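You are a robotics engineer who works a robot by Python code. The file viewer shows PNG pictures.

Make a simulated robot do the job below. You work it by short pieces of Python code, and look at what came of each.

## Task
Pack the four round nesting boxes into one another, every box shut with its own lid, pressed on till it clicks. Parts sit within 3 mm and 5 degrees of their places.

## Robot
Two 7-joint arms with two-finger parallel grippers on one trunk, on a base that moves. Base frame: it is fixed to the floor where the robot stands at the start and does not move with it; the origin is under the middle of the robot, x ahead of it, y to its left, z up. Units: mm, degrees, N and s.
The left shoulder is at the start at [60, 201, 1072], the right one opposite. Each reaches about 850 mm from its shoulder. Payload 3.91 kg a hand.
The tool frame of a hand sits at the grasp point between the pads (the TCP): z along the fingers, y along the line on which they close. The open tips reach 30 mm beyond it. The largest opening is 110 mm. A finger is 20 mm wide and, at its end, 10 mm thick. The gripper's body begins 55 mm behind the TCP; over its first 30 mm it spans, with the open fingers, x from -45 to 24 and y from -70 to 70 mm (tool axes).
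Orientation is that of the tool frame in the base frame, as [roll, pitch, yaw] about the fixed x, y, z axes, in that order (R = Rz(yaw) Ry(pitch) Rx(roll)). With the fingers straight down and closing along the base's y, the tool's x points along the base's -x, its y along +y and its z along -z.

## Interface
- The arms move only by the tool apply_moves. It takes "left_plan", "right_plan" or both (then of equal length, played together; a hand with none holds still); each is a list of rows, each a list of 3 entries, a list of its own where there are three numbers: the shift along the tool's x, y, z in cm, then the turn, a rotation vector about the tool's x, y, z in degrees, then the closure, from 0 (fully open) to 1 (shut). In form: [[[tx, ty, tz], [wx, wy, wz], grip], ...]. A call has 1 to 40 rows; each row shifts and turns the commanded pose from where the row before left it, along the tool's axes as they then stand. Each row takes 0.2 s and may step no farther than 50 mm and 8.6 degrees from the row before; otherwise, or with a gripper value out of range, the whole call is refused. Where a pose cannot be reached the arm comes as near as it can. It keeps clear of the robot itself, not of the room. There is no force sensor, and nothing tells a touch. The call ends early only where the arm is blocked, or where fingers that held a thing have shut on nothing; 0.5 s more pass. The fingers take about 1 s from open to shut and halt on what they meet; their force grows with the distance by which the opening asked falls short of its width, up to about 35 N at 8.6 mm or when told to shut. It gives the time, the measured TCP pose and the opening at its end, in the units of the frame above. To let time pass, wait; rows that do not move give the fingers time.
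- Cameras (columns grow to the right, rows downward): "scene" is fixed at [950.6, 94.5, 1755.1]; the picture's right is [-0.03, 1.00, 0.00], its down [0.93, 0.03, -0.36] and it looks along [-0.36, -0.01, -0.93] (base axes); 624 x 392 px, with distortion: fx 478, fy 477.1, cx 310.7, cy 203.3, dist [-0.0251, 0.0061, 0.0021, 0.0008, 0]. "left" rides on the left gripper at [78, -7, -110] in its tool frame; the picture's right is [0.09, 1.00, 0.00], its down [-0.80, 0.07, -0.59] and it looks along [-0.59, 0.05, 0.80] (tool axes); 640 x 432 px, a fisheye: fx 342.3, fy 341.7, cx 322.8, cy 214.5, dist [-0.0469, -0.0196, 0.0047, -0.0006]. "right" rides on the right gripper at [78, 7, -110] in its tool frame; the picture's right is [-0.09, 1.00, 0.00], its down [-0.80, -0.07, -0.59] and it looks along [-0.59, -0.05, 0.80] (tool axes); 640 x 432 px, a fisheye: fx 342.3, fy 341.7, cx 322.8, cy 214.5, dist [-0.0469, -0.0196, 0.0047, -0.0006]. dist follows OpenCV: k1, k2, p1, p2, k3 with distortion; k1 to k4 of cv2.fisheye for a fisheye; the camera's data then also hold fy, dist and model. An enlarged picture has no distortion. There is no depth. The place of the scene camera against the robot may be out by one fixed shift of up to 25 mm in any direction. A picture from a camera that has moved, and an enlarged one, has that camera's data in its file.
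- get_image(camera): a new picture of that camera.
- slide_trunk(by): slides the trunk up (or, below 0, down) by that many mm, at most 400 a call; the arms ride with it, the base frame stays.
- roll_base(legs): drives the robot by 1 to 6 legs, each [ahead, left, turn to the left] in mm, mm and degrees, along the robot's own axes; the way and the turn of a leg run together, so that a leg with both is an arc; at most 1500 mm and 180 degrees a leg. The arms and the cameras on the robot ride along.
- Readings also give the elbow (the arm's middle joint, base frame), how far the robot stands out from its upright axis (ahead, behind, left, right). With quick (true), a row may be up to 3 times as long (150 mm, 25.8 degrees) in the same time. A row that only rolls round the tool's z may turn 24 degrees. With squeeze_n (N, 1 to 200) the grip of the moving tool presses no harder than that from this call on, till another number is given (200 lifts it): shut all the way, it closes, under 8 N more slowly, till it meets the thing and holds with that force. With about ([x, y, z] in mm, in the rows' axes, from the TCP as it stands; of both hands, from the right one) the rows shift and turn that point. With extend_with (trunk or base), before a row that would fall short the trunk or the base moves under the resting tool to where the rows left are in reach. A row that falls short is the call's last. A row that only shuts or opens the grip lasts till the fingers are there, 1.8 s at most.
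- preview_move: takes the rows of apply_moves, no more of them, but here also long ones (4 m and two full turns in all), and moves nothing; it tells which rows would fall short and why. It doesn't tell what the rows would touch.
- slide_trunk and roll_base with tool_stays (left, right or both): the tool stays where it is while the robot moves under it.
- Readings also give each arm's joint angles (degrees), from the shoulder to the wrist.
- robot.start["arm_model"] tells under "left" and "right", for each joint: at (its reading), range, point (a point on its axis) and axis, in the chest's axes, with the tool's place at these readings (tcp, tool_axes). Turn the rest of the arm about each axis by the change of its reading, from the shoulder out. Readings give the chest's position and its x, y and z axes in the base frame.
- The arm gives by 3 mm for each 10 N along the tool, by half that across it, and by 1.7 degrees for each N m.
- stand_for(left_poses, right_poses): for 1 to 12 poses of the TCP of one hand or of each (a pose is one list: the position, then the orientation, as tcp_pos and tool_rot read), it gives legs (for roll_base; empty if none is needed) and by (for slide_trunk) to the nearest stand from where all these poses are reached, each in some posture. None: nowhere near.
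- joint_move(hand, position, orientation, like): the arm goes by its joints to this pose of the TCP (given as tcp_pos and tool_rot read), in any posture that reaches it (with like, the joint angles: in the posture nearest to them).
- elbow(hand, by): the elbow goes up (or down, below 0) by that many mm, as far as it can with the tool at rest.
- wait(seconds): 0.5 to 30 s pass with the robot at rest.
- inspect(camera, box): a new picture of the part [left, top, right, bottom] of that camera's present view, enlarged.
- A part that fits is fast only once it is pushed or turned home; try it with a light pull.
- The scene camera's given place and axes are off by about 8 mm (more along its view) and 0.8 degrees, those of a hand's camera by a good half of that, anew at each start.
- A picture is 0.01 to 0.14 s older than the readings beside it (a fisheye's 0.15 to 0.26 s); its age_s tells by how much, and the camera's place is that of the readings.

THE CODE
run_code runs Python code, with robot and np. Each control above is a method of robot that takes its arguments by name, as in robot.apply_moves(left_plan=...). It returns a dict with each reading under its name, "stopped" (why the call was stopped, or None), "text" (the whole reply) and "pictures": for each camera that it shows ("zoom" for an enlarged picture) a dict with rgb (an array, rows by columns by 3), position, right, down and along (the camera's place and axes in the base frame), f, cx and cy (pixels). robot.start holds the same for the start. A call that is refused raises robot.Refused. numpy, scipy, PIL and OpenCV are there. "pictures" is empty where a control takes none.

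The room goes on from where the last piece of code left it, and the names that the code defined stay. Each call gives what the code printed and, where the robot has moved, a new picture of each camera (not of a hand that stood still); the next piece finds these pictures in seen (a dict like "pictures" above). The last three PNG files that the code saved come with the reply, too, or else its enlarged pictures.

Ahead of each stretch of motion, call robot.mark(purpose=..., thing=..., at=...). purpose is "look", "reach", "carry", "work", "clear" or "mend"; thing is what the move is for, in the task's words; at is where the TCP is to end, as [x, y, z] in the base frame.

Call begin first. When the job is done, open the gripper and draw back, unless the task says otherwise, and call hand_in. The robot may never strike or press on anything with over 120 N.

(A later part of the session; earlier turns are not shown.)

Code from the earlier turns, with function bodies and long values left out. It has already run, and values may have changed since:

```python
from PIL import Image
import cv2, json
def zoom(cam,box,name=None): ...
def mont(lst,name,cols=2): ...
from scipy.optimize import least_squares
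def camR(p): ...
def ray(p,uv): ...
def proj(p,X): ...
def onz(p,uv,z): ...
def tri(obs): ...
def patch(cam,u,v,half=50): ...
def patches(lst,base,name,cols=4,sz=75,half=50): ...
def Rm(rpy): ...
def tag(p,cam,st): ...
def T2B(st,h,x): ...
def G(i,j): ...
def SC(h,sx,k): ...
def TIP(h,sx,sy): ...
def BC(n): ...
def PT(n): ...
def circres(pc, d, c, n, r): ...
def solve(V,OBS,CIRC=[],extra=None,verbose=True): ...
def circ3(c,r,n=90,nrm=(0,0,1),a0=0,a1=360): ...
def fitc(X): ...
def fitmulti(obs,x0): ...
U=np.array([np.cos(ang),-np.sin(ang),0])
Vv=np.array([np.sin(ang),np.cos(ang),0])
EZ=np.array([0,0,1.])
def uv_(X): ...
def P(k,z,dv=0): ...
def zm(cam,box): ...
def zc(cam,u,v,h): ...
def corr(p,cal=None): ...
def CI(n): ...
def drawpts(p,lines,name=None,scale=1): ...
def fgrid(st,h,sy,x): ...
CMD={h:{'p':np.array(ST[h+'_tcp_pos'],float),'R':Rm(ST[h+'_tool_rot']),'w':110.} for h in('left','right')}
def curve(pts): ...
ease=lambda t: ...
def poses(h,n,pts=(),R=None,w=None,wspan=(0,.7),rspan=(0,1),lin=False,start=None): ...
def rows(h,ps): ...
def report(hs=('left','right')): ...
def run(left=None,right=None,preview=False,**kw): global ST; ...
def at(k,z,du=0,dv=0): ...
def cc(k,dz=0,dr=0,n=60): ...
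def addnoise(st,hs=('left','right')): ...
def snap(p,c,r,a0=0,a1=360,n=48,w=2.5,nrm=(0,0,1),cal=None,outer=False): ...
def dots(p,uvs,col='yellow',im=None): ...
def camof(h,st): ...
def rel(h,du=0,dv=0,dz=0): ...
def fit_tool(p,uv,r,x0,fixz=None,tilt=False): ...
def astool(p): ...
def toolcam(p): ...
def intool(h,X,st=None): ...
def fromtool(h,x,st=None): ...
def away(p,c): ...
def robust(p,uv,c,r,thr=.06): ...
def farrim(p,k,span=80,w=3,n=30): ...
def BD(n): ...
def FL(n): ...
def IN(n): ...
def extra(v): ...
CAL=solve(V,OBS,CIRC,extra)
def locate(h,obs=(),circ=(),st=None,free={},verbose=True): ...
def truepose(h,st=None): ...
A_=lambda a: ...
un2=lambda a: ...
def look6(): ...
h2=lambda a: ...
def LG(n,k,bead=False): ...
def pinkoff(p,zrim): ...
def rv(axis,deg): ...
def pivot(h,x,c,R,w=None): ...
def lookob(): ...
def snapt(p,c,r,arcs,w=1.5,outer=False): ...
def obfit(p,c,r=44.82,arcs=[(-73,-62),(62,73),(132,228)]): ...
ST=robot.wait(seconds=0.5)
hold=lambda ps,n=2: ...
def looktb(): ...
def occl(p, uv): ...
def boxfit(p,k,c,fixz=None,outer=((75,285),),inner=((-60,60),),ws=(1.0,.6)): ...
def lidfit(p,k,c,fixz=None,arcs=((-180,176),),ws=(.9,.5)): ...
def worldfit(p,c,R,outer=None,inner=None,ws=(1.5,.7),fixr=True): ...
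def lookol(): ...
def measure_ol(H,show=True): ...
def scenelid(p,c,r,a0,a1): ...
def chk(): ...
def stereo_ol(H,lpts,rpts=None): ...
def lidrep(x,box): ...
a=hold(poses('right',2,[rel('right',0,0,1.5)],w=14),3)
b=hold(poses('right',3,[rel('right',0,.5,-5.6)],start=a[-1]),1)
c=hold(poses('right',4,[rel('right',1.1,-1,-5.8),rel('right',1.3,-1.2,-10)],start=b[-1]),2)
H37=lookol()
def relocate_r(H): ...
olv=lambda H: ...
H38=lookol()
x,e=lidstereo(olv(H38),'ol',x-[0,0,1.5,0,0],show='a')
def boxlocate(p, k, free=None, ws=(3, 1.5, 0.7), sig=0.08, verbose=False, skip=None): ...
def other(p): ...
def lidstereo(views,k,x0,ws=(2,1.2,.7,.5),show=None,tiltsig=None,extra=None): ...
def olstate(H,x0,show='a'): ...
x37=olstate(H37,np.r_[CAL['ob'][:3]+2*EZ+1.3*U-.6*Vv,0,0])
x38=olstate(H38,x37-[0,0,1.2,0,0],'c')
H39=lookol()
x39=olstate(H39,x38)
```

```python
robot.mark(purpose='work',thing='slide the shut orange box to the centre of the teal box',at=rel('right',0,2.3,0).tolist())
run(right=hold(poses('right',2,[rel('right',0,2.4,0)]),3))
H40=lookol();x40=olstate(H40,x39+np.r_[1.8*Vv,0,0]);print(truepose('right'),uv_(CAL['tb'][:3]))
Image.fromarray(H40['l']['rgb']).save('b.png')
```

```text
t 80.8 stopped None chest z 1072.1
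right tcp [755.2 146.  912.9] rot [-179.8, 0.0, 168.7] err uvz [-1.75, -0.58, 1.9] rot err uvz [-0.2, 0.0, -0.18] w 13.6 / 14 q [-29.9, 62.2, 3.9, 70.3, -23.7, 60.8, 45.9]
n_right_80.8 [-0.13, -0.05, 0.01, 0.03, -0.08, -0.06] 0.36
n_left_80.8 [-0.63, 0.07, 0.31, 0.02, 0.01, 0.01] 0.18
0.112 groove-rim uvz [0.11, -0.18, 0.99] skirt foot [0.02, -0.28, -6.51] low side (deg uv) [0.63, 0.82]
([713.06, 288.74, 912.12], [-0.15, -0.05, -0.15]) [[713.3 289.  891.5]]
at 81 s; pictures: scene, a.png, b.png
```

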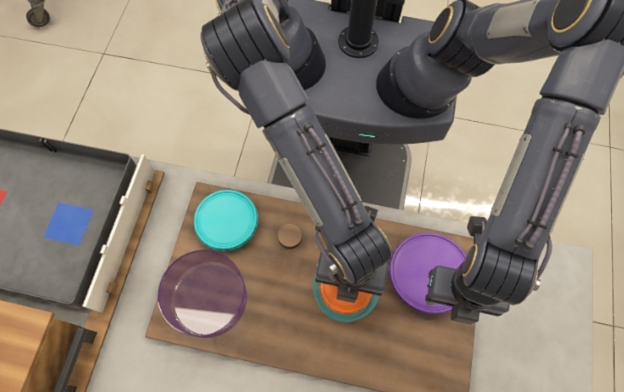

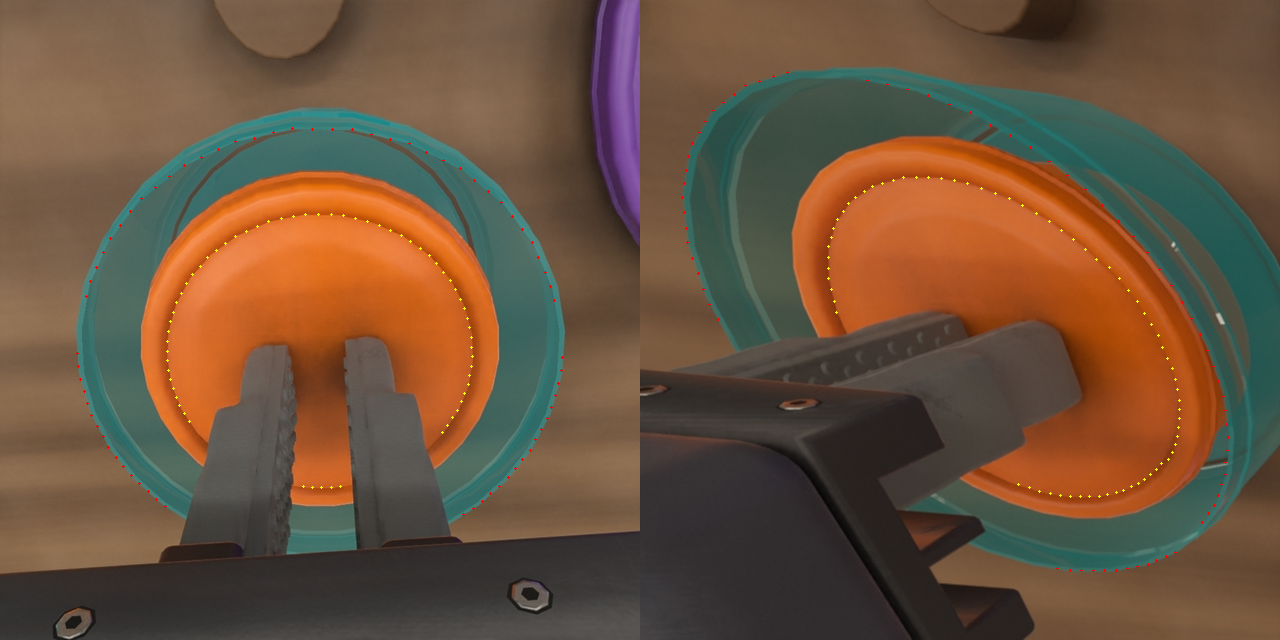

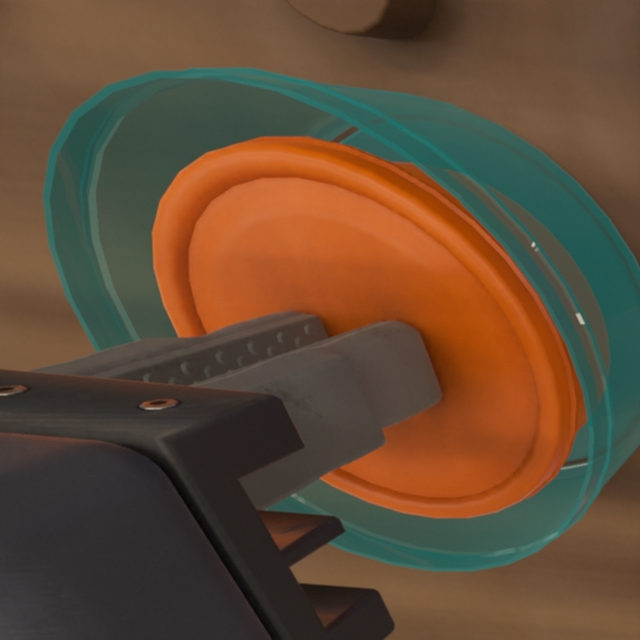

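```python
robot.mark(purpose='reach',thing='teal box, by the inside of its rim',at=rel('right',0,0,3.8).tolist())
a=hold(poses('right',2,[rel('right',0,0,3.8)]),1)
run(right=a+[dict(a[-1],w=102)],squeeze_n=200)
H41=lookol();x41=olstate(H41,x40);print(truepose('right'))
FT=boxfit(H41['r'],'tb',intool('right',CAL['tb'][:3]))[0];print(FT)
Image.fromarray(H41['l']['rgb']).save('b.png')
```

```text
t 86.5 stopped None chest z 1072.1
right tcp [755.2 145.4 915.4] rot [180.0, -0.1, 168.9] err uvz [-1.63, -1.17, 0.6] rot err uvz [-0.0, 0.1, 0.02] w 93.3 / 102 q [-29.9, 61.8, 4.0, 70.5, -23.5, 61.0, 45.7]
n_right_86.5 [0.23, -1.11, 0.54, 0.01, -0.13, -0.07] 0.41
n_left_86.5 [-0.44, -0.52, -0.1, 0.05, -0.08, -0.08] 0.24
0.064 groove-rim uvz [-0.49, -0.07, 1.38] skirt foot [-0.57, -0.1, -6.12] low side (deg uv) [0.59, 0.25]
([711.76, 289.09, 914.64], [0.12, 0.03, -0.02])
[-1.56, -0.12, 23.09, 0.04]
at 89 s; pictures: scene, right, a.png, b.png
```

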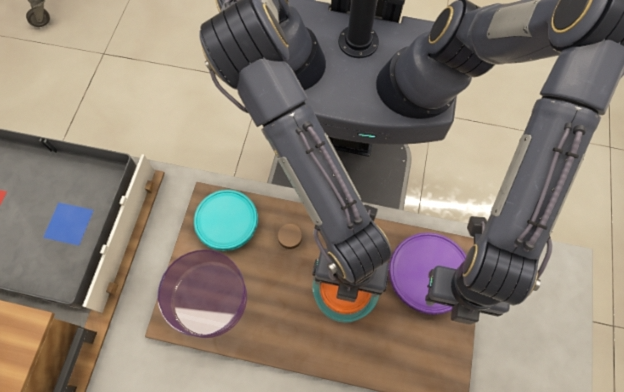

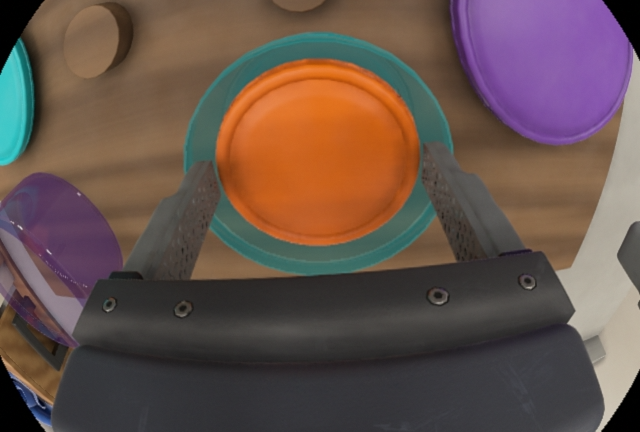

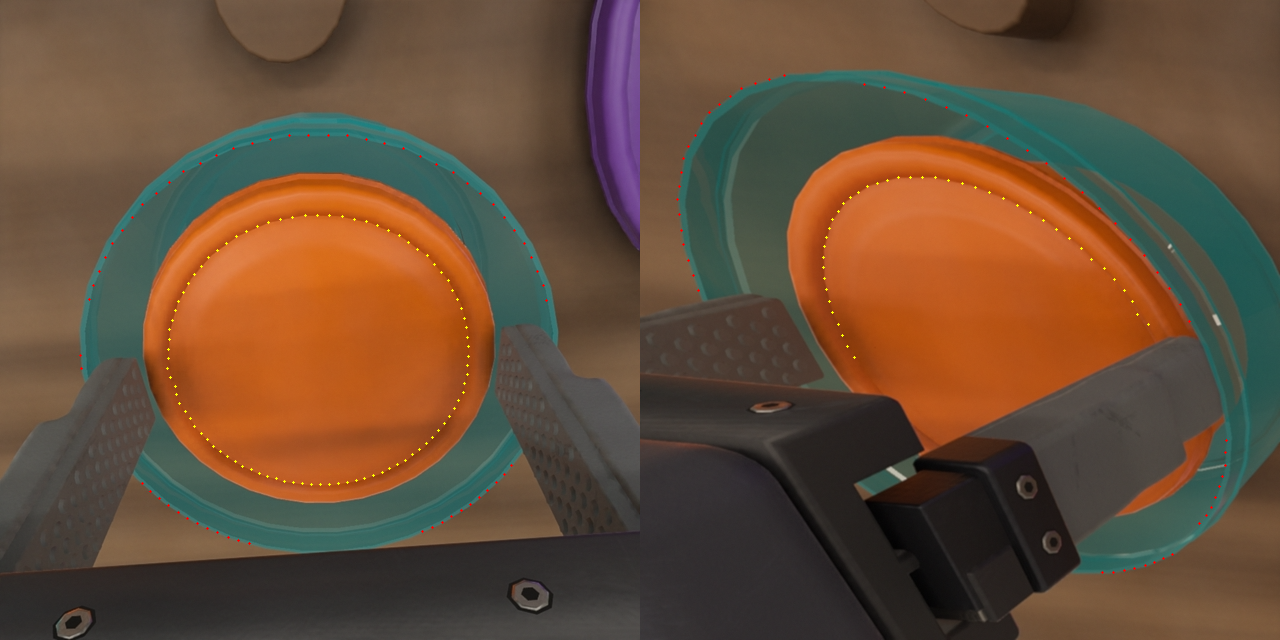

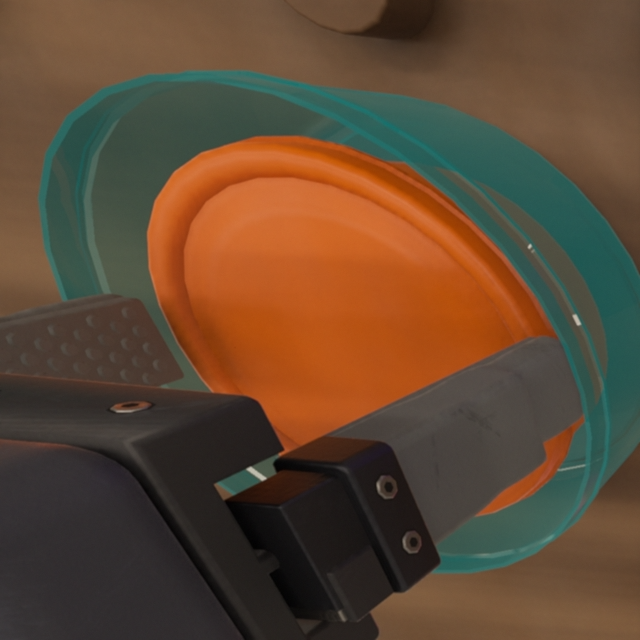

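```python
p0=CMD['right']['p'].copy();d=CAL['vb'][:3]-CAL['tb'][:3];d[2]=0;tgt=p0+d+7.5*EZ
robot.mark(purpose='carry',thing='teal box into the purple box',at=(tgt-3.5*EZ).tolist())
Rr=hold(poses('right',19,[p0+70*EZ,p0+108*EZ+.08*(tgt-p0),tgt+104*EZ-.03*(tgt-p0),tgt+65*EZ,tgt]),2)
L=[dict(CMD['left'])]*6+hold(poses('left',13,[710*U+215*Vv+990*EZ]),2)
print(np.c_[uv_([q['p'] for q in Rr]),uv_([q['p'] for q in L])])
run(left=L,right=Rr)
def lookvb(lu=105,lv=205,hh=75):
    return {'r':zc('right',320,150,190),'l':zc('left',lu,lv,hh)}
H42=lookvb()
Image.fromarray(H42['r']['rgb']).resize((1280,1280),Image.BICUBIC).save('a.png');Image.fromarray(H42['l']['rgb']).save('b.png')
```

```text
[[ 714.6  289.5  917.8  720.   460.   975. ]
 [ 714.6  289.4  926.5  720.   460.   975. ]
 [ 714.7  289.1  940.9  720.   460.   975. ]
 [ 715.   288.   960.4  720.   460.   975. ]
 [ 715.8  285.2  984.4  720.   460.   975. ]
 [ 718.8  274.3 1009.3  720.   460.   975. ]
 [ 726.7  245.5 1018.6  719.9  456.4  975.2]
 [ 735.5  213.1 1022.4  719.4  446.   975.9]
 [ 744.8  179.2 1024.2  718.7  429.2  976.9]
 [ 754.3  144.7 1024.8  717.8  407.1  978.2]
 [ 763.6  110.8 1024.3  716.8  380.9  979.8]
 [ 772.5   78.2 1021.9  715.6  352.3  981.6]
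 [ 780.6   48.7 1015.3  714.4  322.7  983.4]
 [ 783.6   37.6  992.1  713.2  294.1  985.2]
 [ 784.    36.3  967.9  712.2  267.9  986.8]
 [ 784.1   35.8  948.4  711.3  245.8  988.1]
 [ 784.2   35.7  934.   710.6  229.   989.1]
 [ 784.2   35.6  925.3  710.1  218.6  989.8]
 [ 784.2   35.6  922.3  710.   215.   990. ]
 [ 784.2   35.6  922.3  710.   215.   990. ]
 [ 784.2   35.6  922.3  710.   215.   990. ]]
t 94.6 stopped None chest z 1071.2
left tcp [738.1  73.4 990.3] rot [-179.9, -0.1, 168.9] err uvz [0.09, -0.62, 0.3] rot err uvz [-0.1, 0.1, 0.02] w 51.4 / 50 q [-26.2, 46.4, 1.0, 79.2, -20.4, 65.1, 37.6]
right tcp [ 774.4 -117.5  924.6] rot [180.0, -0.2, 168.9] err uvz [-1.66, -1.57, 2.3] rot err uvz [-0.0, 0.2, 0.02] w 93.4 / 102 q [-4.2, 50.3, 1.7, 73.0, -24.5, 61.1, 17.9]
at 95 s; pictures: scene, right, left, a.png, b.png
```

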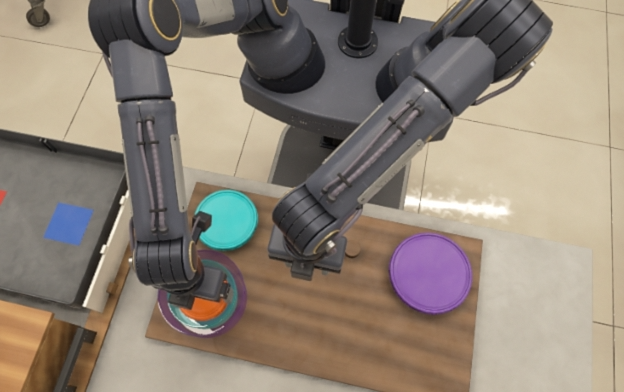

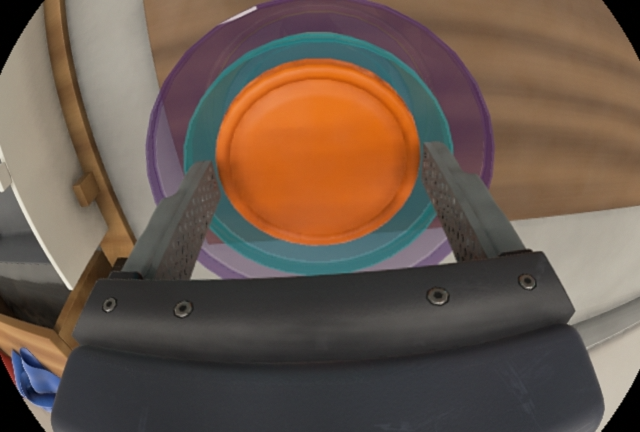

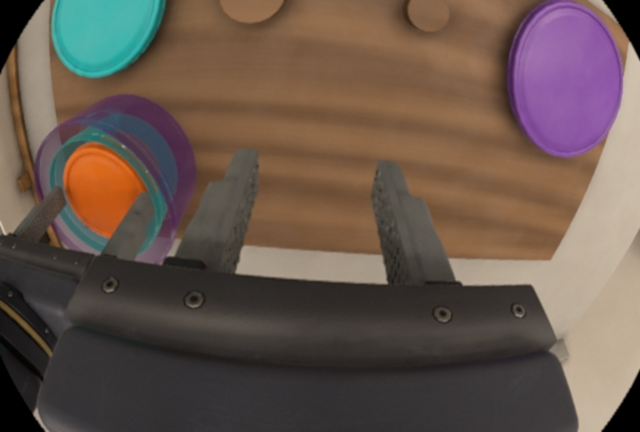

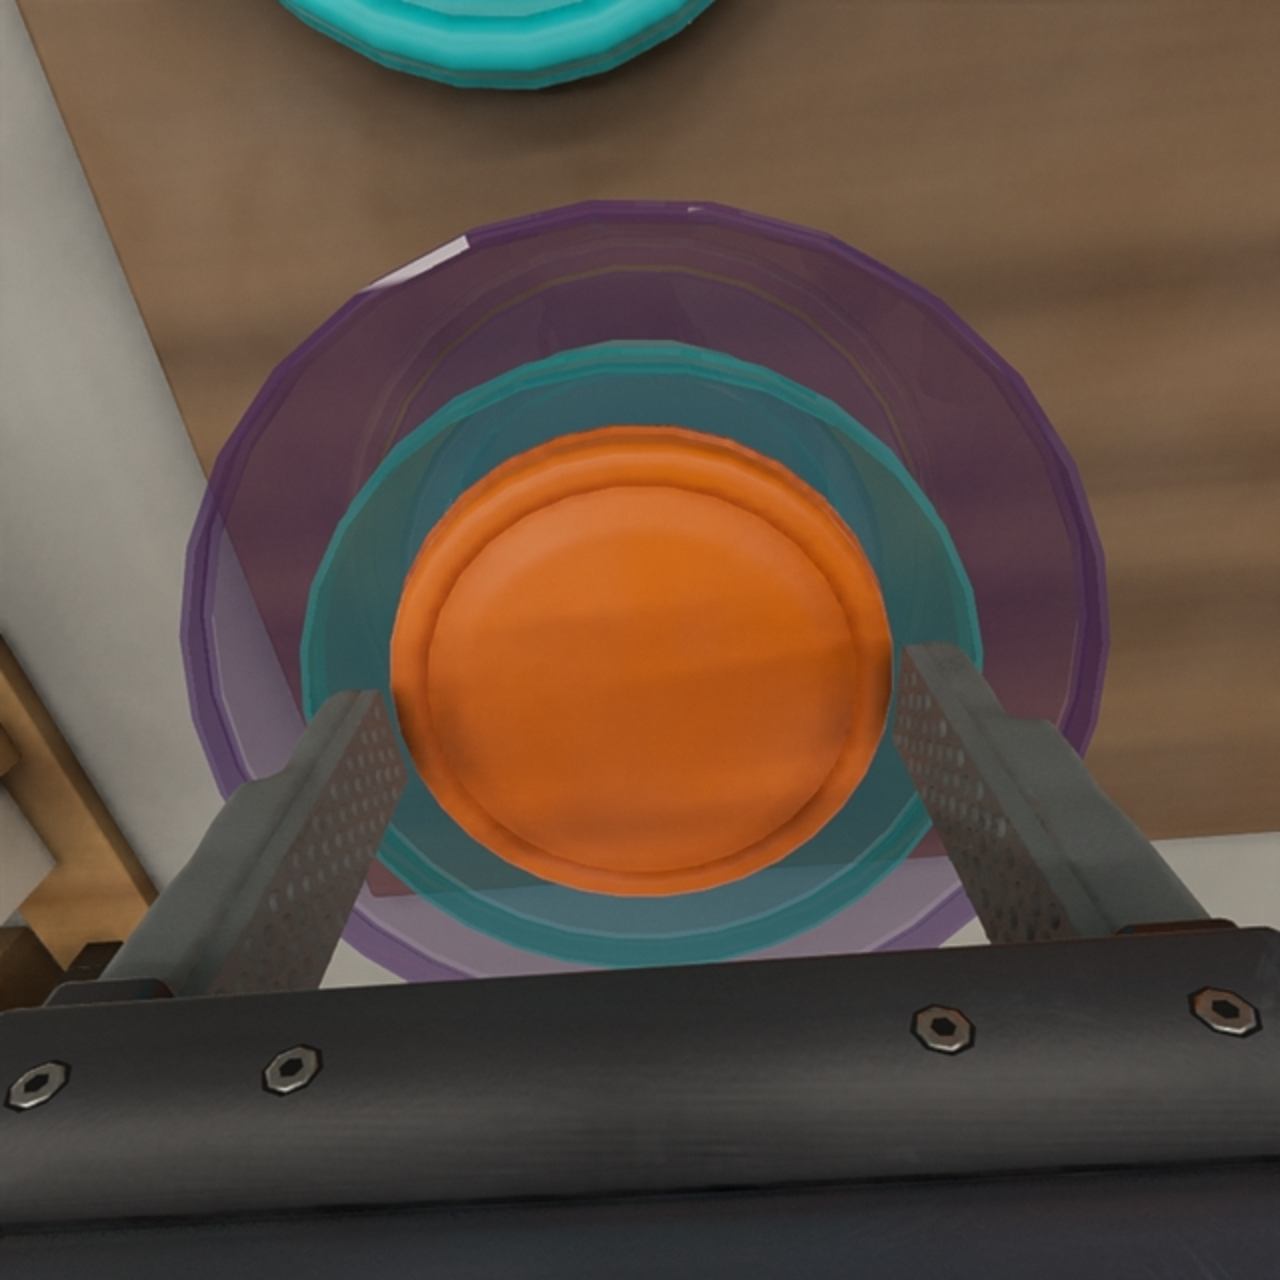

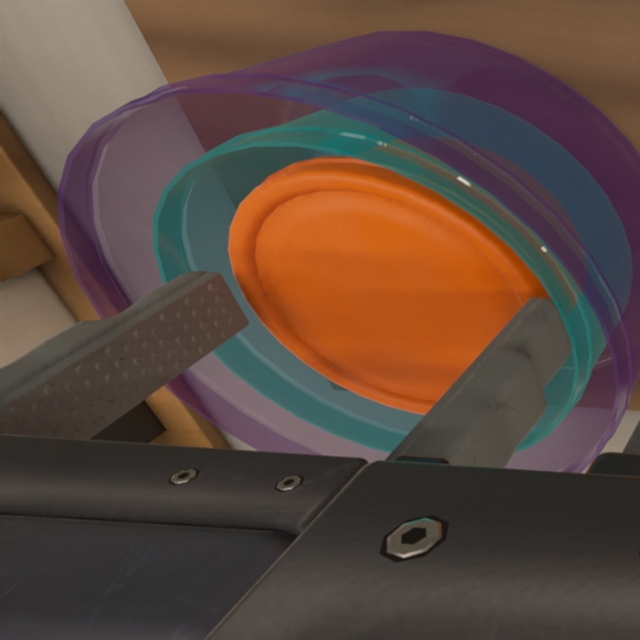

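```python
def vbfit(H,c=None,show=True):
    fv,u1=boxfit(H['r'],'vb',intool('right',CAL['vb'][:3]) if c is None else c,outer=((-180,176),),inner=None,ws=(3,1.5,.7))
    ft,u2=boxfit(H['r'],'tb',FT[:3],ws=(1.2,.6));fl,u3=lidfit(H['r'],'ol',np.array(ft[:3])+[0,0,10.8])
    print('purple',fv,'teal',ft,'orange lid',fl)
    if show: Image.fromarray(dots(H['r'],np.r_[u1,u2,u3])).save('a.png')
    return fv,ft,fl
r=vbfit(H42);print(lidfit(H41['r'],'ol',np.array(FT[:3])+[0,0,10.8])[0])
```

```text
purple [-0.42, 0.73, 15.01, 0.1] teal [-1.55, -0.14, 23.29, 0.05] orange lid [-1.17, -0.25, 34.27, 0.05]
[-1.22, -0.22, 34.09, 0.04]
at 97 s; pictures: a.png
```

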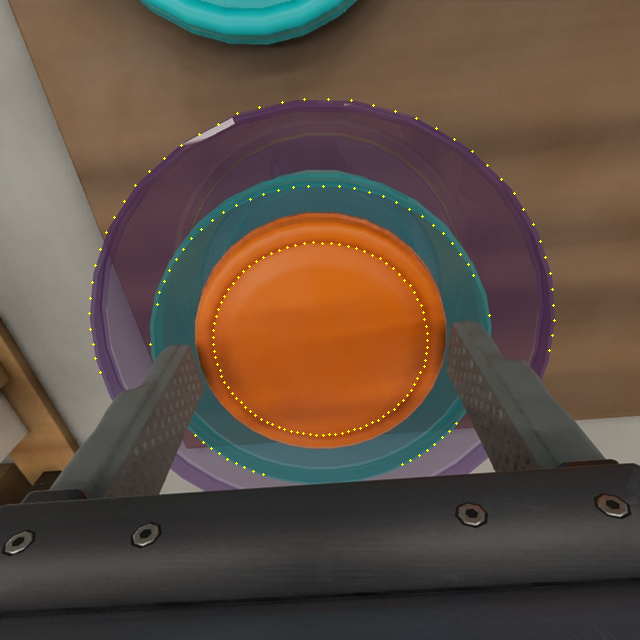

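```python
a=hold(poses('right',3,[rel('right',-.8,.6,0),rel('right',-.8,.6,-4.8)]),1)
run(right=a+[dict(a[-1],w=50)])
H43=lookvb();r=vbfit(H43)
```

```text
t 101.3 stopped None chest z 1071.2
right tcp [ 772.3 -116.6  917.5] rot [179.8, -0.2, 168.8] err uvz [-3.09, -1.69, 0.0] rot err uvz [0.2, 0.2, -0.08] w 50.5 / 50 q [-4.0, 50.7, 1.8, 73.2, -24.4, 60.5, 17.8]
purple [-1.03, -0.08, 10.15, 0.1] teal [-1.7, -0.07, 21.94, 0.05] orange lid [-1.36, -0.11, 33.08, 0.04]
at 101 s; pictures: scene, right, a.png
```

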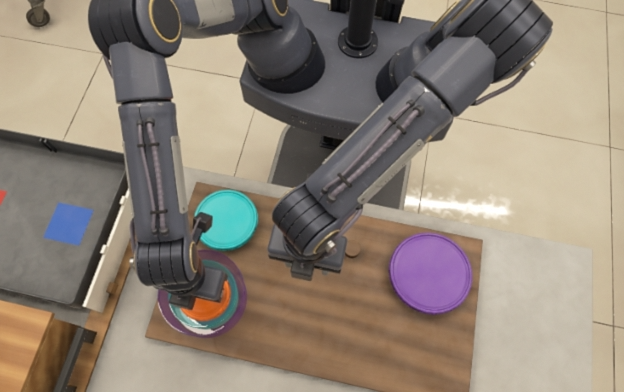

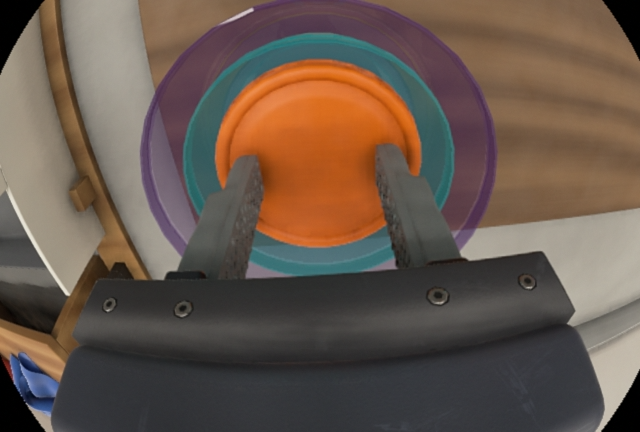

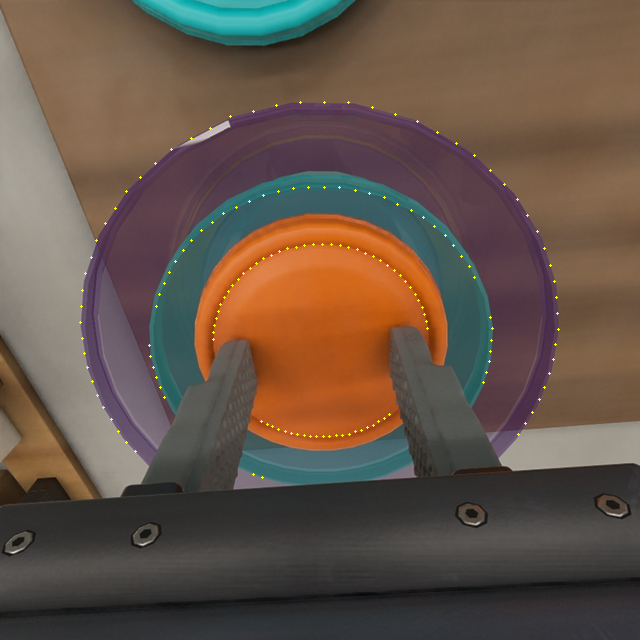

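```python
CAL['tb'][:3]=CAL['vb'][:3]+.67*U-11.85*EZ
OFF={'left':np.array([.9,0,-.6]),'right':np.array([1.7,1.1,-.8])}  # command minus true, u v z
def cmdpos(h,X): o=OFF[h];return np.array(X)+o[0]*U+o[1]*Vv+o[2]*EZ
def side(h,c,r,w,z,gap=0): return cmdpos(h,np.r_[c[:2],z]+(1 if h=='left' else -1)*(r+10+w/2+gap)*Vv)
robot.mark(purpose='reach',thing='lid of the teal box, between both hands',at=side('right',CAL['tl'],64.5,50,877).tolist())
tr=side('right',CAL['tl'],64.5,50.5,892,4);tl=side('left',CAL['tl'],64.5,24.5,892,4);p0=CMD['right']['p'].copy()
Rr=hold(poses('right',12,[p0+65*EZ,tr+85*EZ,tr]),2)
L=hold(poses('left',12,[tl+70*EZ+10*Vv,tl],w=24),2)
run(left=L,right=Rr)
H44={'r':zc('right',520,150,118),'l':zc('left',140,120,118)}
mont([H44['r']['rgb'],H44['l']['rgb']],'a')
for h in('right','left'):
    c=intool(h,CAL['tl'][:3]);print(h,c,lidfit(H44[h[0]],'tl',c,ws=(2,1,.5))[0])
```

```text
t 104.2 stopped None chest z 1070.9
left tcp [634.4  -7.6 891.7] rot [180.0, -0.2, 168.9] err uvz [0.08, -1.05, 0.3] rot err uvz [-0.0, 0.2, 0.02] w 24.5 / 24 q [-38.3, 57.3, 0.1, 88.7, -21.0, 48.7, 54.6]
right tcp [ 595.4 -196.   892.2] rot [179.7, -0.2, 168.8] err uvz [-2.65, -0.03, 1.0] rot err uvz [0.3, 0.2, -0.08] w 50.5 / 50 q [7.9, 29.7, -3.8, 110.5, -28.3, 39.6, 10.5]
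right [ -0.2 101.1  44.5] [-0.32, 99.2, 41.76, 0.08]
left [  0.9 -90.9  42.7] [-0.54, -91.13, 43.94, 0.07]
at 104 s; pictures: scene, right, left, a.png
```

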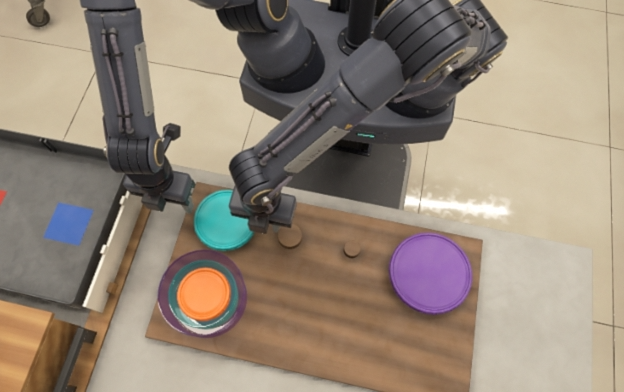

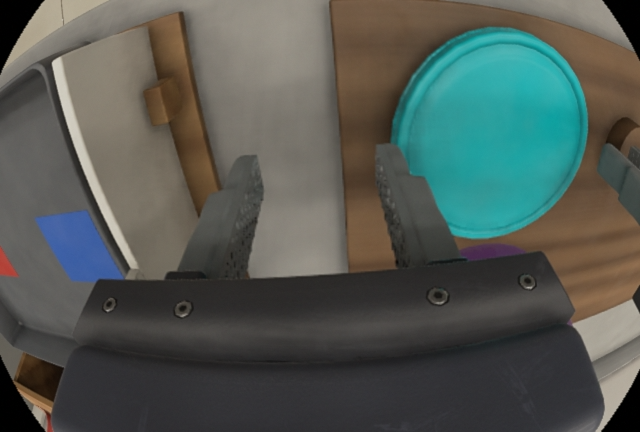

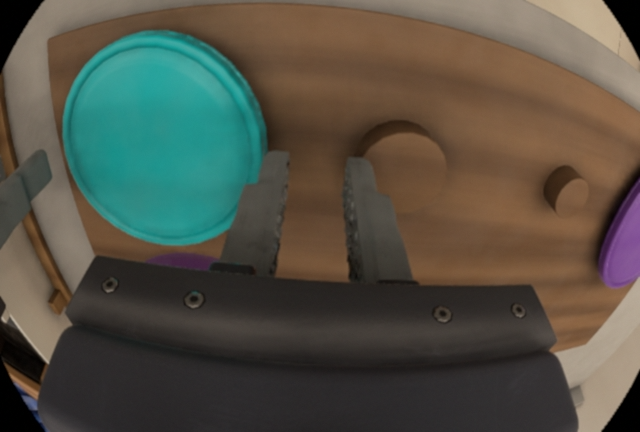

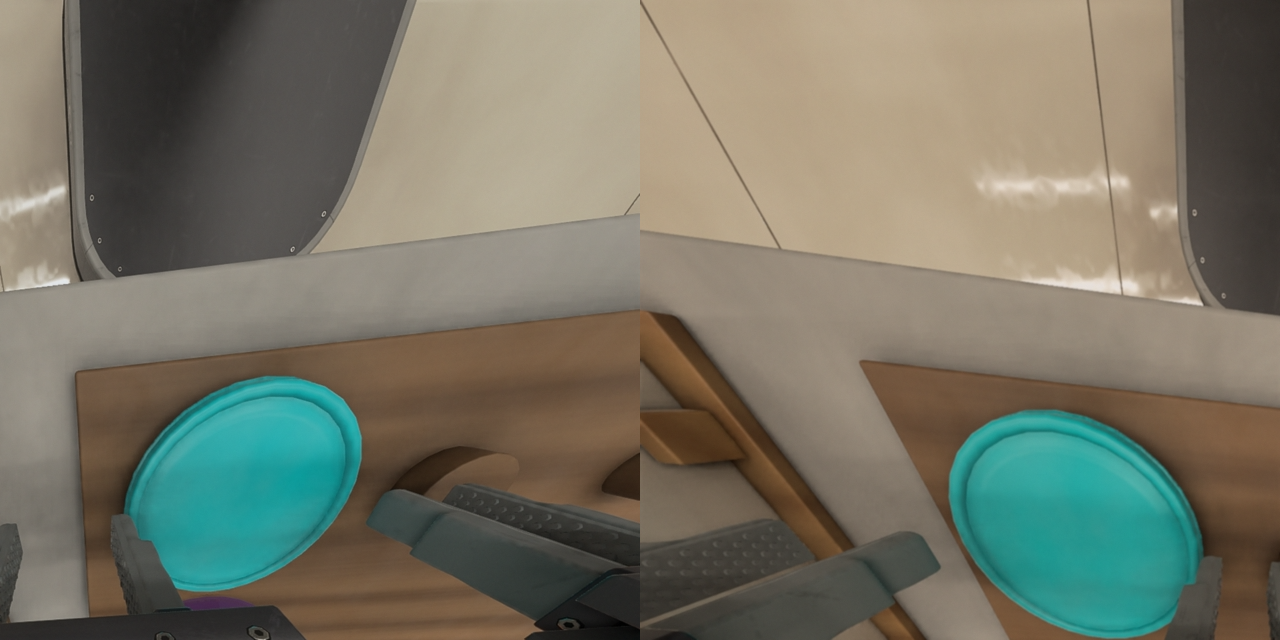

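```python
def zoomon(cam,X,margin=1.1):
    # enlarged picture that holds the given world points
    p=corr(camof(cam,ST));X=np.array(X,float);c=(X-p['position'])@camR(p).T;n=c[:,:2]/c[:,2:]
    lo,hi=n.min(0),n.max(0);mid=(lo+hi)/2;need=(hi-lo).max()/2*margin
    W,Hh=(624,392) if cam=='scene' else (640,432);best=None;u0=proj(p,X).mean(0)
    for hh in range(24,200,4):
        for du in range(-30,31,6):
            for dv in range(-30,31,6):
                b=np.r_[u0+[du,dv]-hh,u0+[du,dv]+hh]
                if b[0]<0 or b[1]<0 or b[2]>W or b[3]>Hh: continue
                d=ray(p,[b[[0,1]],b[[2,1]],b[[0,3]],b[[2,3]]])@camR(p).T;m=d[:,:2]/d[:,2:];l2,h2_=m.min(0),m.max(0)
                sc=(h2_-l2).max()/2-need-np.abs((l2+h2_)/2-mid).max()
                if best is None or sc>best[0]: best=(sc,b)
        if best and best[0]>0: break
    return zm(cam,best[1])
H44={h[0]:zoomon(h,circ3(CAL['tl'][:3],76,24)) for h in('right','left')}
ims=[]
for h in('right','left'):
    c=intool(h,CAL['tl'][:3]);f,u=lidfit(H44[h[0]],'tl',c,ws=(2,1,.5));print(h,c,f);ims.append(dots(H44[h[0]],u))
Image.fromarray(ims[0]).resize((1280,1280),Image.BICUBIC).save('a.png');Image.fromarray(ims[1]).resize((1280,1280),Image.BICUBIC).save('b.png')
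```

```text
right [ -0.2 101.1  44.5] [-0.93, 102.0, 45.38, 0.04]
left [  0.9 -90.9  42.7] [-0.52, -90.37, 42.61, 0.05]
at 104 s; pictures: a.png, b.png
```

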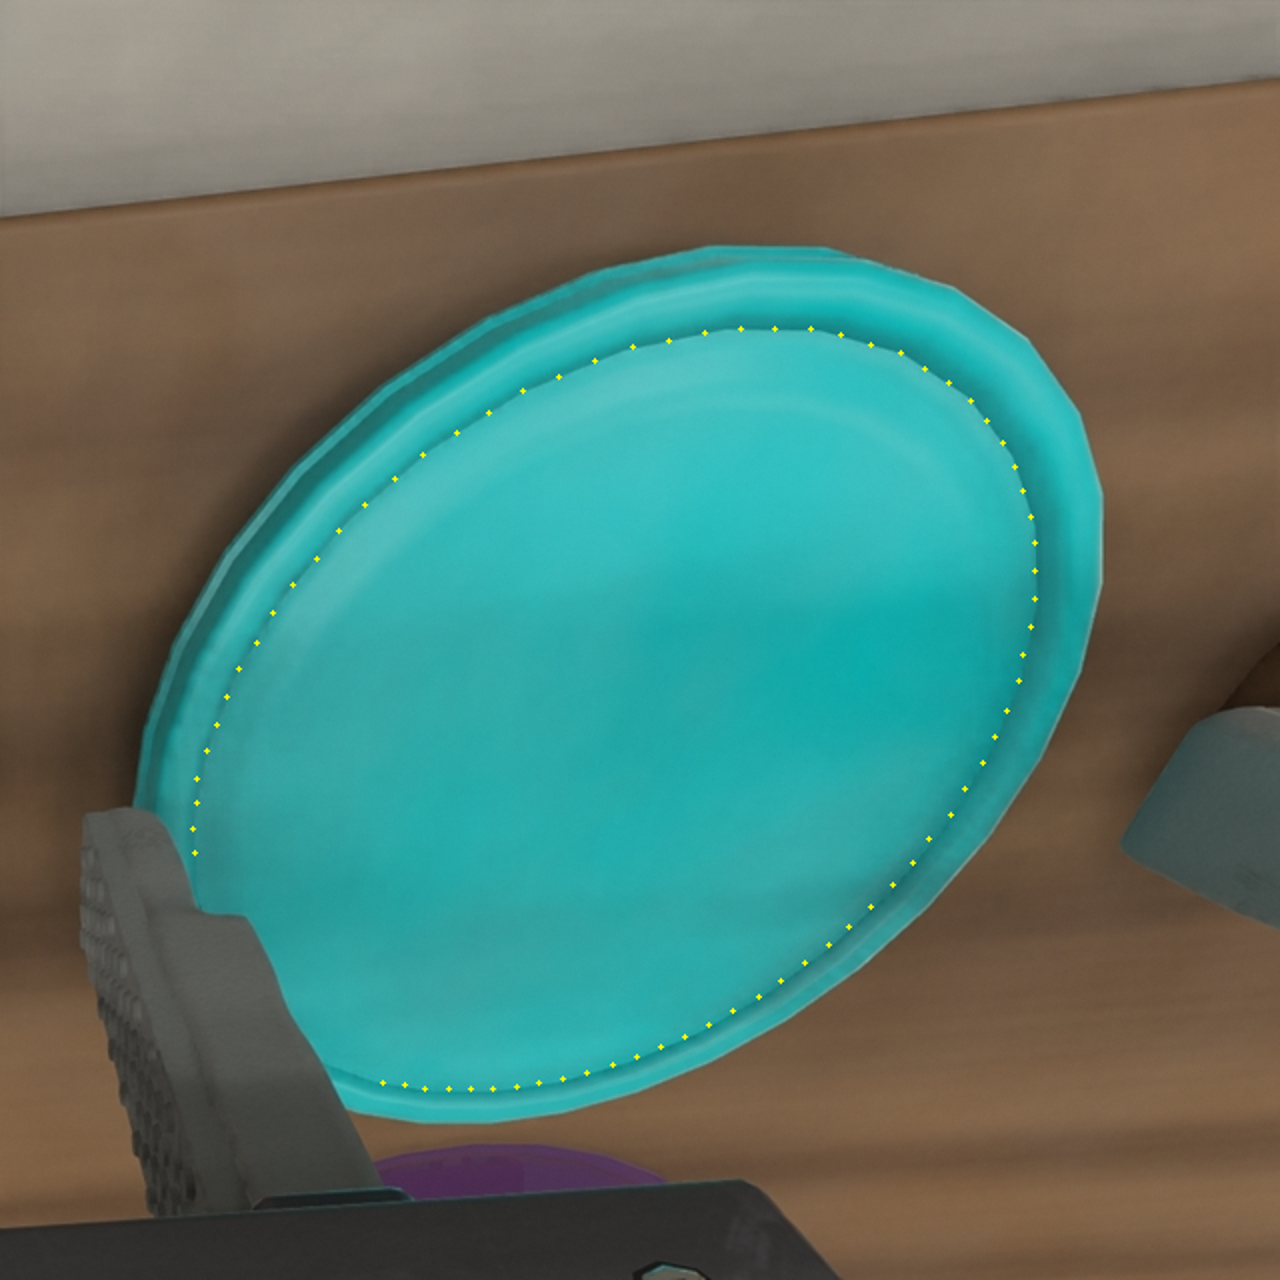

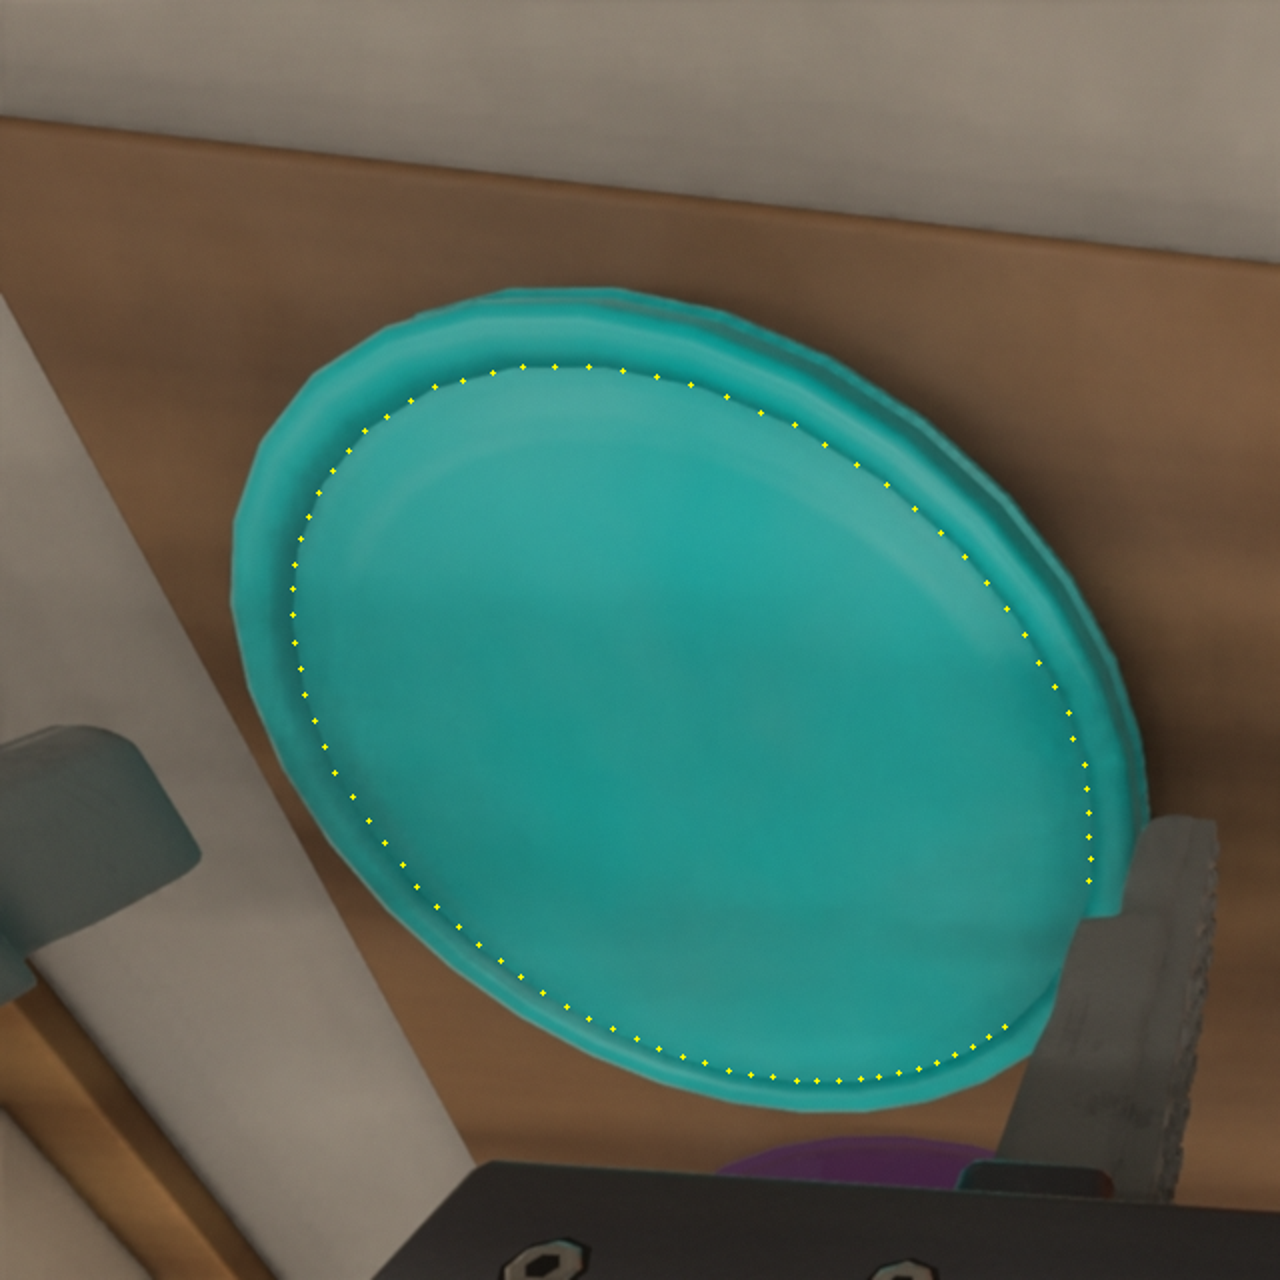

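```python
L=poses('left',4,[rel('left',.4,-1,-8),rel('left',.4,-4,-14.5)],w=16);Rr=poses('right',4,[rel('right',.8,-.5,-16)])
L+=hold(poses('left',4,[rel('left',.4,-4-3.6-3,-14.5)],start=L[-1]),2);Rr+=hold(poses('right',4,[rel('right',.8,2.5+3,-16)],start=Rr[-1]),2)
run(left=L,right=Rr)
def look2(c,r=76):
    return {h[0]:zoomon(h,circ3(c,r,24)) for h in('right','left')}
def inhand(H,k,c,guess=None):
    ims=[];out={}
    for h in('right','left'):
        c0=intool(h,c) if guess is None else guess[h][:3];f,u=lidfit(H[h[0]],k,c0,ws=(2.5,1.5,1,.5));print(h,np.round(c0,1),f);ims.append(dots(H[h[0]],u));out[h]=f
    mont(ims,'a');return out
H45=look2(CAL['tl'][:3]);IH=inhand(H45,'tl',CAL['tl'][:3])
```

```text
t 106.4 stopped None chest z 1070.9
left tcp [631.6 -15.1 877.8] rot [179.5, -0.3, 168.9] err uvz [-1.62, 1.65, 0.9] rot err uvz [0.5, 0.3, 0.02] w 15.8 / 16 q [-38.9, 59.9, -0.2, 87.1, -21.1, 48.2, 55.4]
right tcp [ 596.9 -195.2  876. ] rot [-179.9, -0.3, 168.9] err uvz [-2.13, -4.46, 0.8] rot err uvz [-0.1, 0.3, 0.02] w 49.5 / 50 q [7.5, 32.2, -4.9, 110.6, -29.4, 37.0, 11.9]
right [-0.5 99.9 27.6] [-0.34, 99.76, 27.27, 0.04]
left [  0.6 -81.2  28.2] [-0.36, -82.68, 27.86, 0.05]
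at 106 s; pictures: scene, right, left, a.png
```

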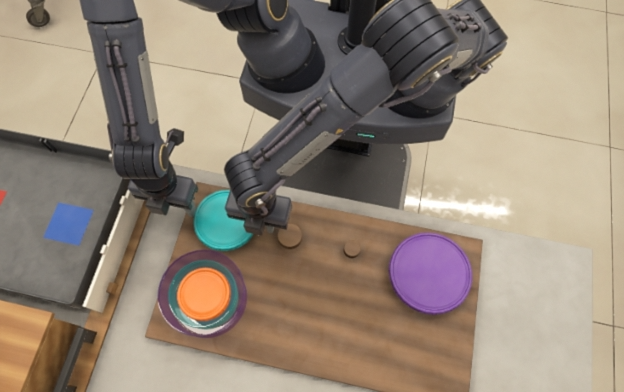

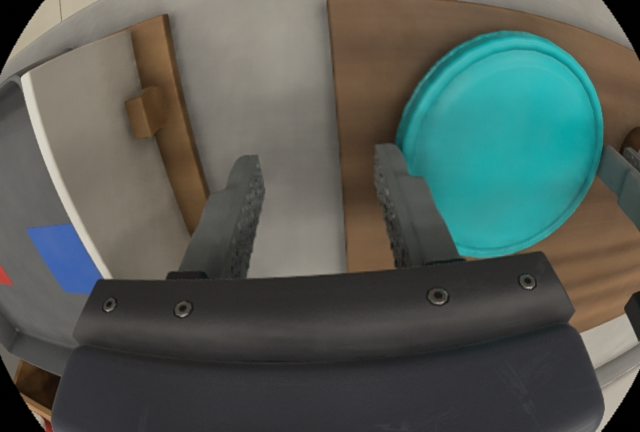

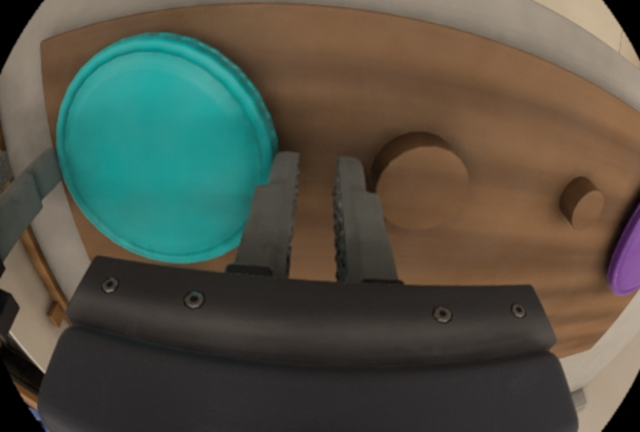

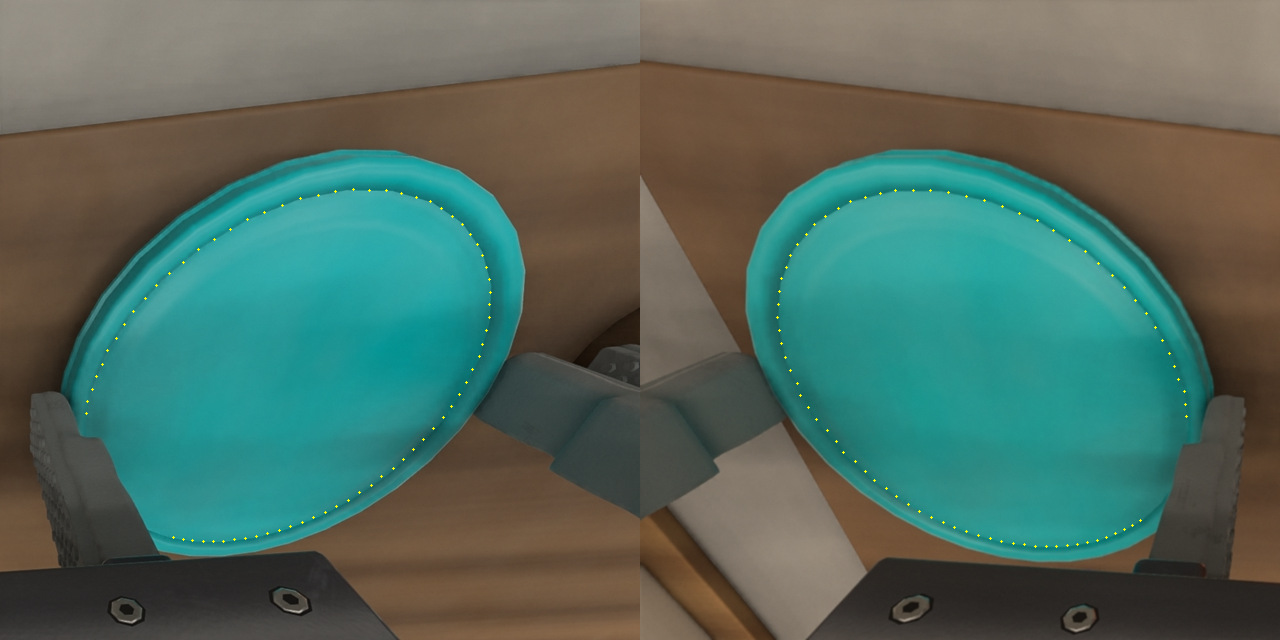

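```python
def both(n,offs,nh=2,sq=0):
    out={}
    for h,s in(('left',-1),('right',1)):
        ps=poses(h,n,[CMD[h]['p']+np.array(o,float) for o in offs])
        for i,q in enumerate(ps): q['p']=q['p']+s*sq/2*Vv*ease(((i+1)/n-.7)/.3)
        out[h]=hold(ps,nh)
    return out
d=CAL['tb'][:3]-CAL['tl'][:3];d[2]=0
pl=both(16,[55*EZ,90*EZ+.1*d,84*EZ+.96*d,76*EZ+d,63*EZ+d],3,sq=-2)
r=run(preview=True,**pl)
if 'every row' in r['text'] and 'short' not in r['text']:
    robot.mark(purpose='carry',thing='lid of the teal box',at=pl['right'][-1]['p'].tolist())
    run(**pl)
    H46=look2(CAL['vb'][:3],82)
    Image.fromarray(H46['r']['rgb']).resize((1280,1280),Image.BICUBIC).save('a.png');Image.fromarray(H46['l']['rgb']).resize((1280,1280),Image.BICUBIC).save('b.png')
```

```text
every row is in reach
t 110.3 stopped None chest z 1072.7
left tcp [792.3 -37.1 940. ] rot [179.8, -0.2, 168.9] err uvz [-0.28, 0.08, 0.1] rot err uvz [0.2, 0.2, 0.02] w 16.0 / 16 q [-29.7, 71.6, 0.6, 44.6, -18.6, 75.1, 36.9]
right tcp [ 757.6 -217.5  940.1] rot [-179.9, -0.1, 168.8] err uvz [-0.74, -4.33, 1.9] rot err uvz [-0.1, 0.1, -0.08] w 50.0 / 50 q [5.1, 45.9, 0.8, 70.7, -23.3, 63.6, 5.8]
at 110 s; pictures: scene, right, left, a.png, b.png
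```

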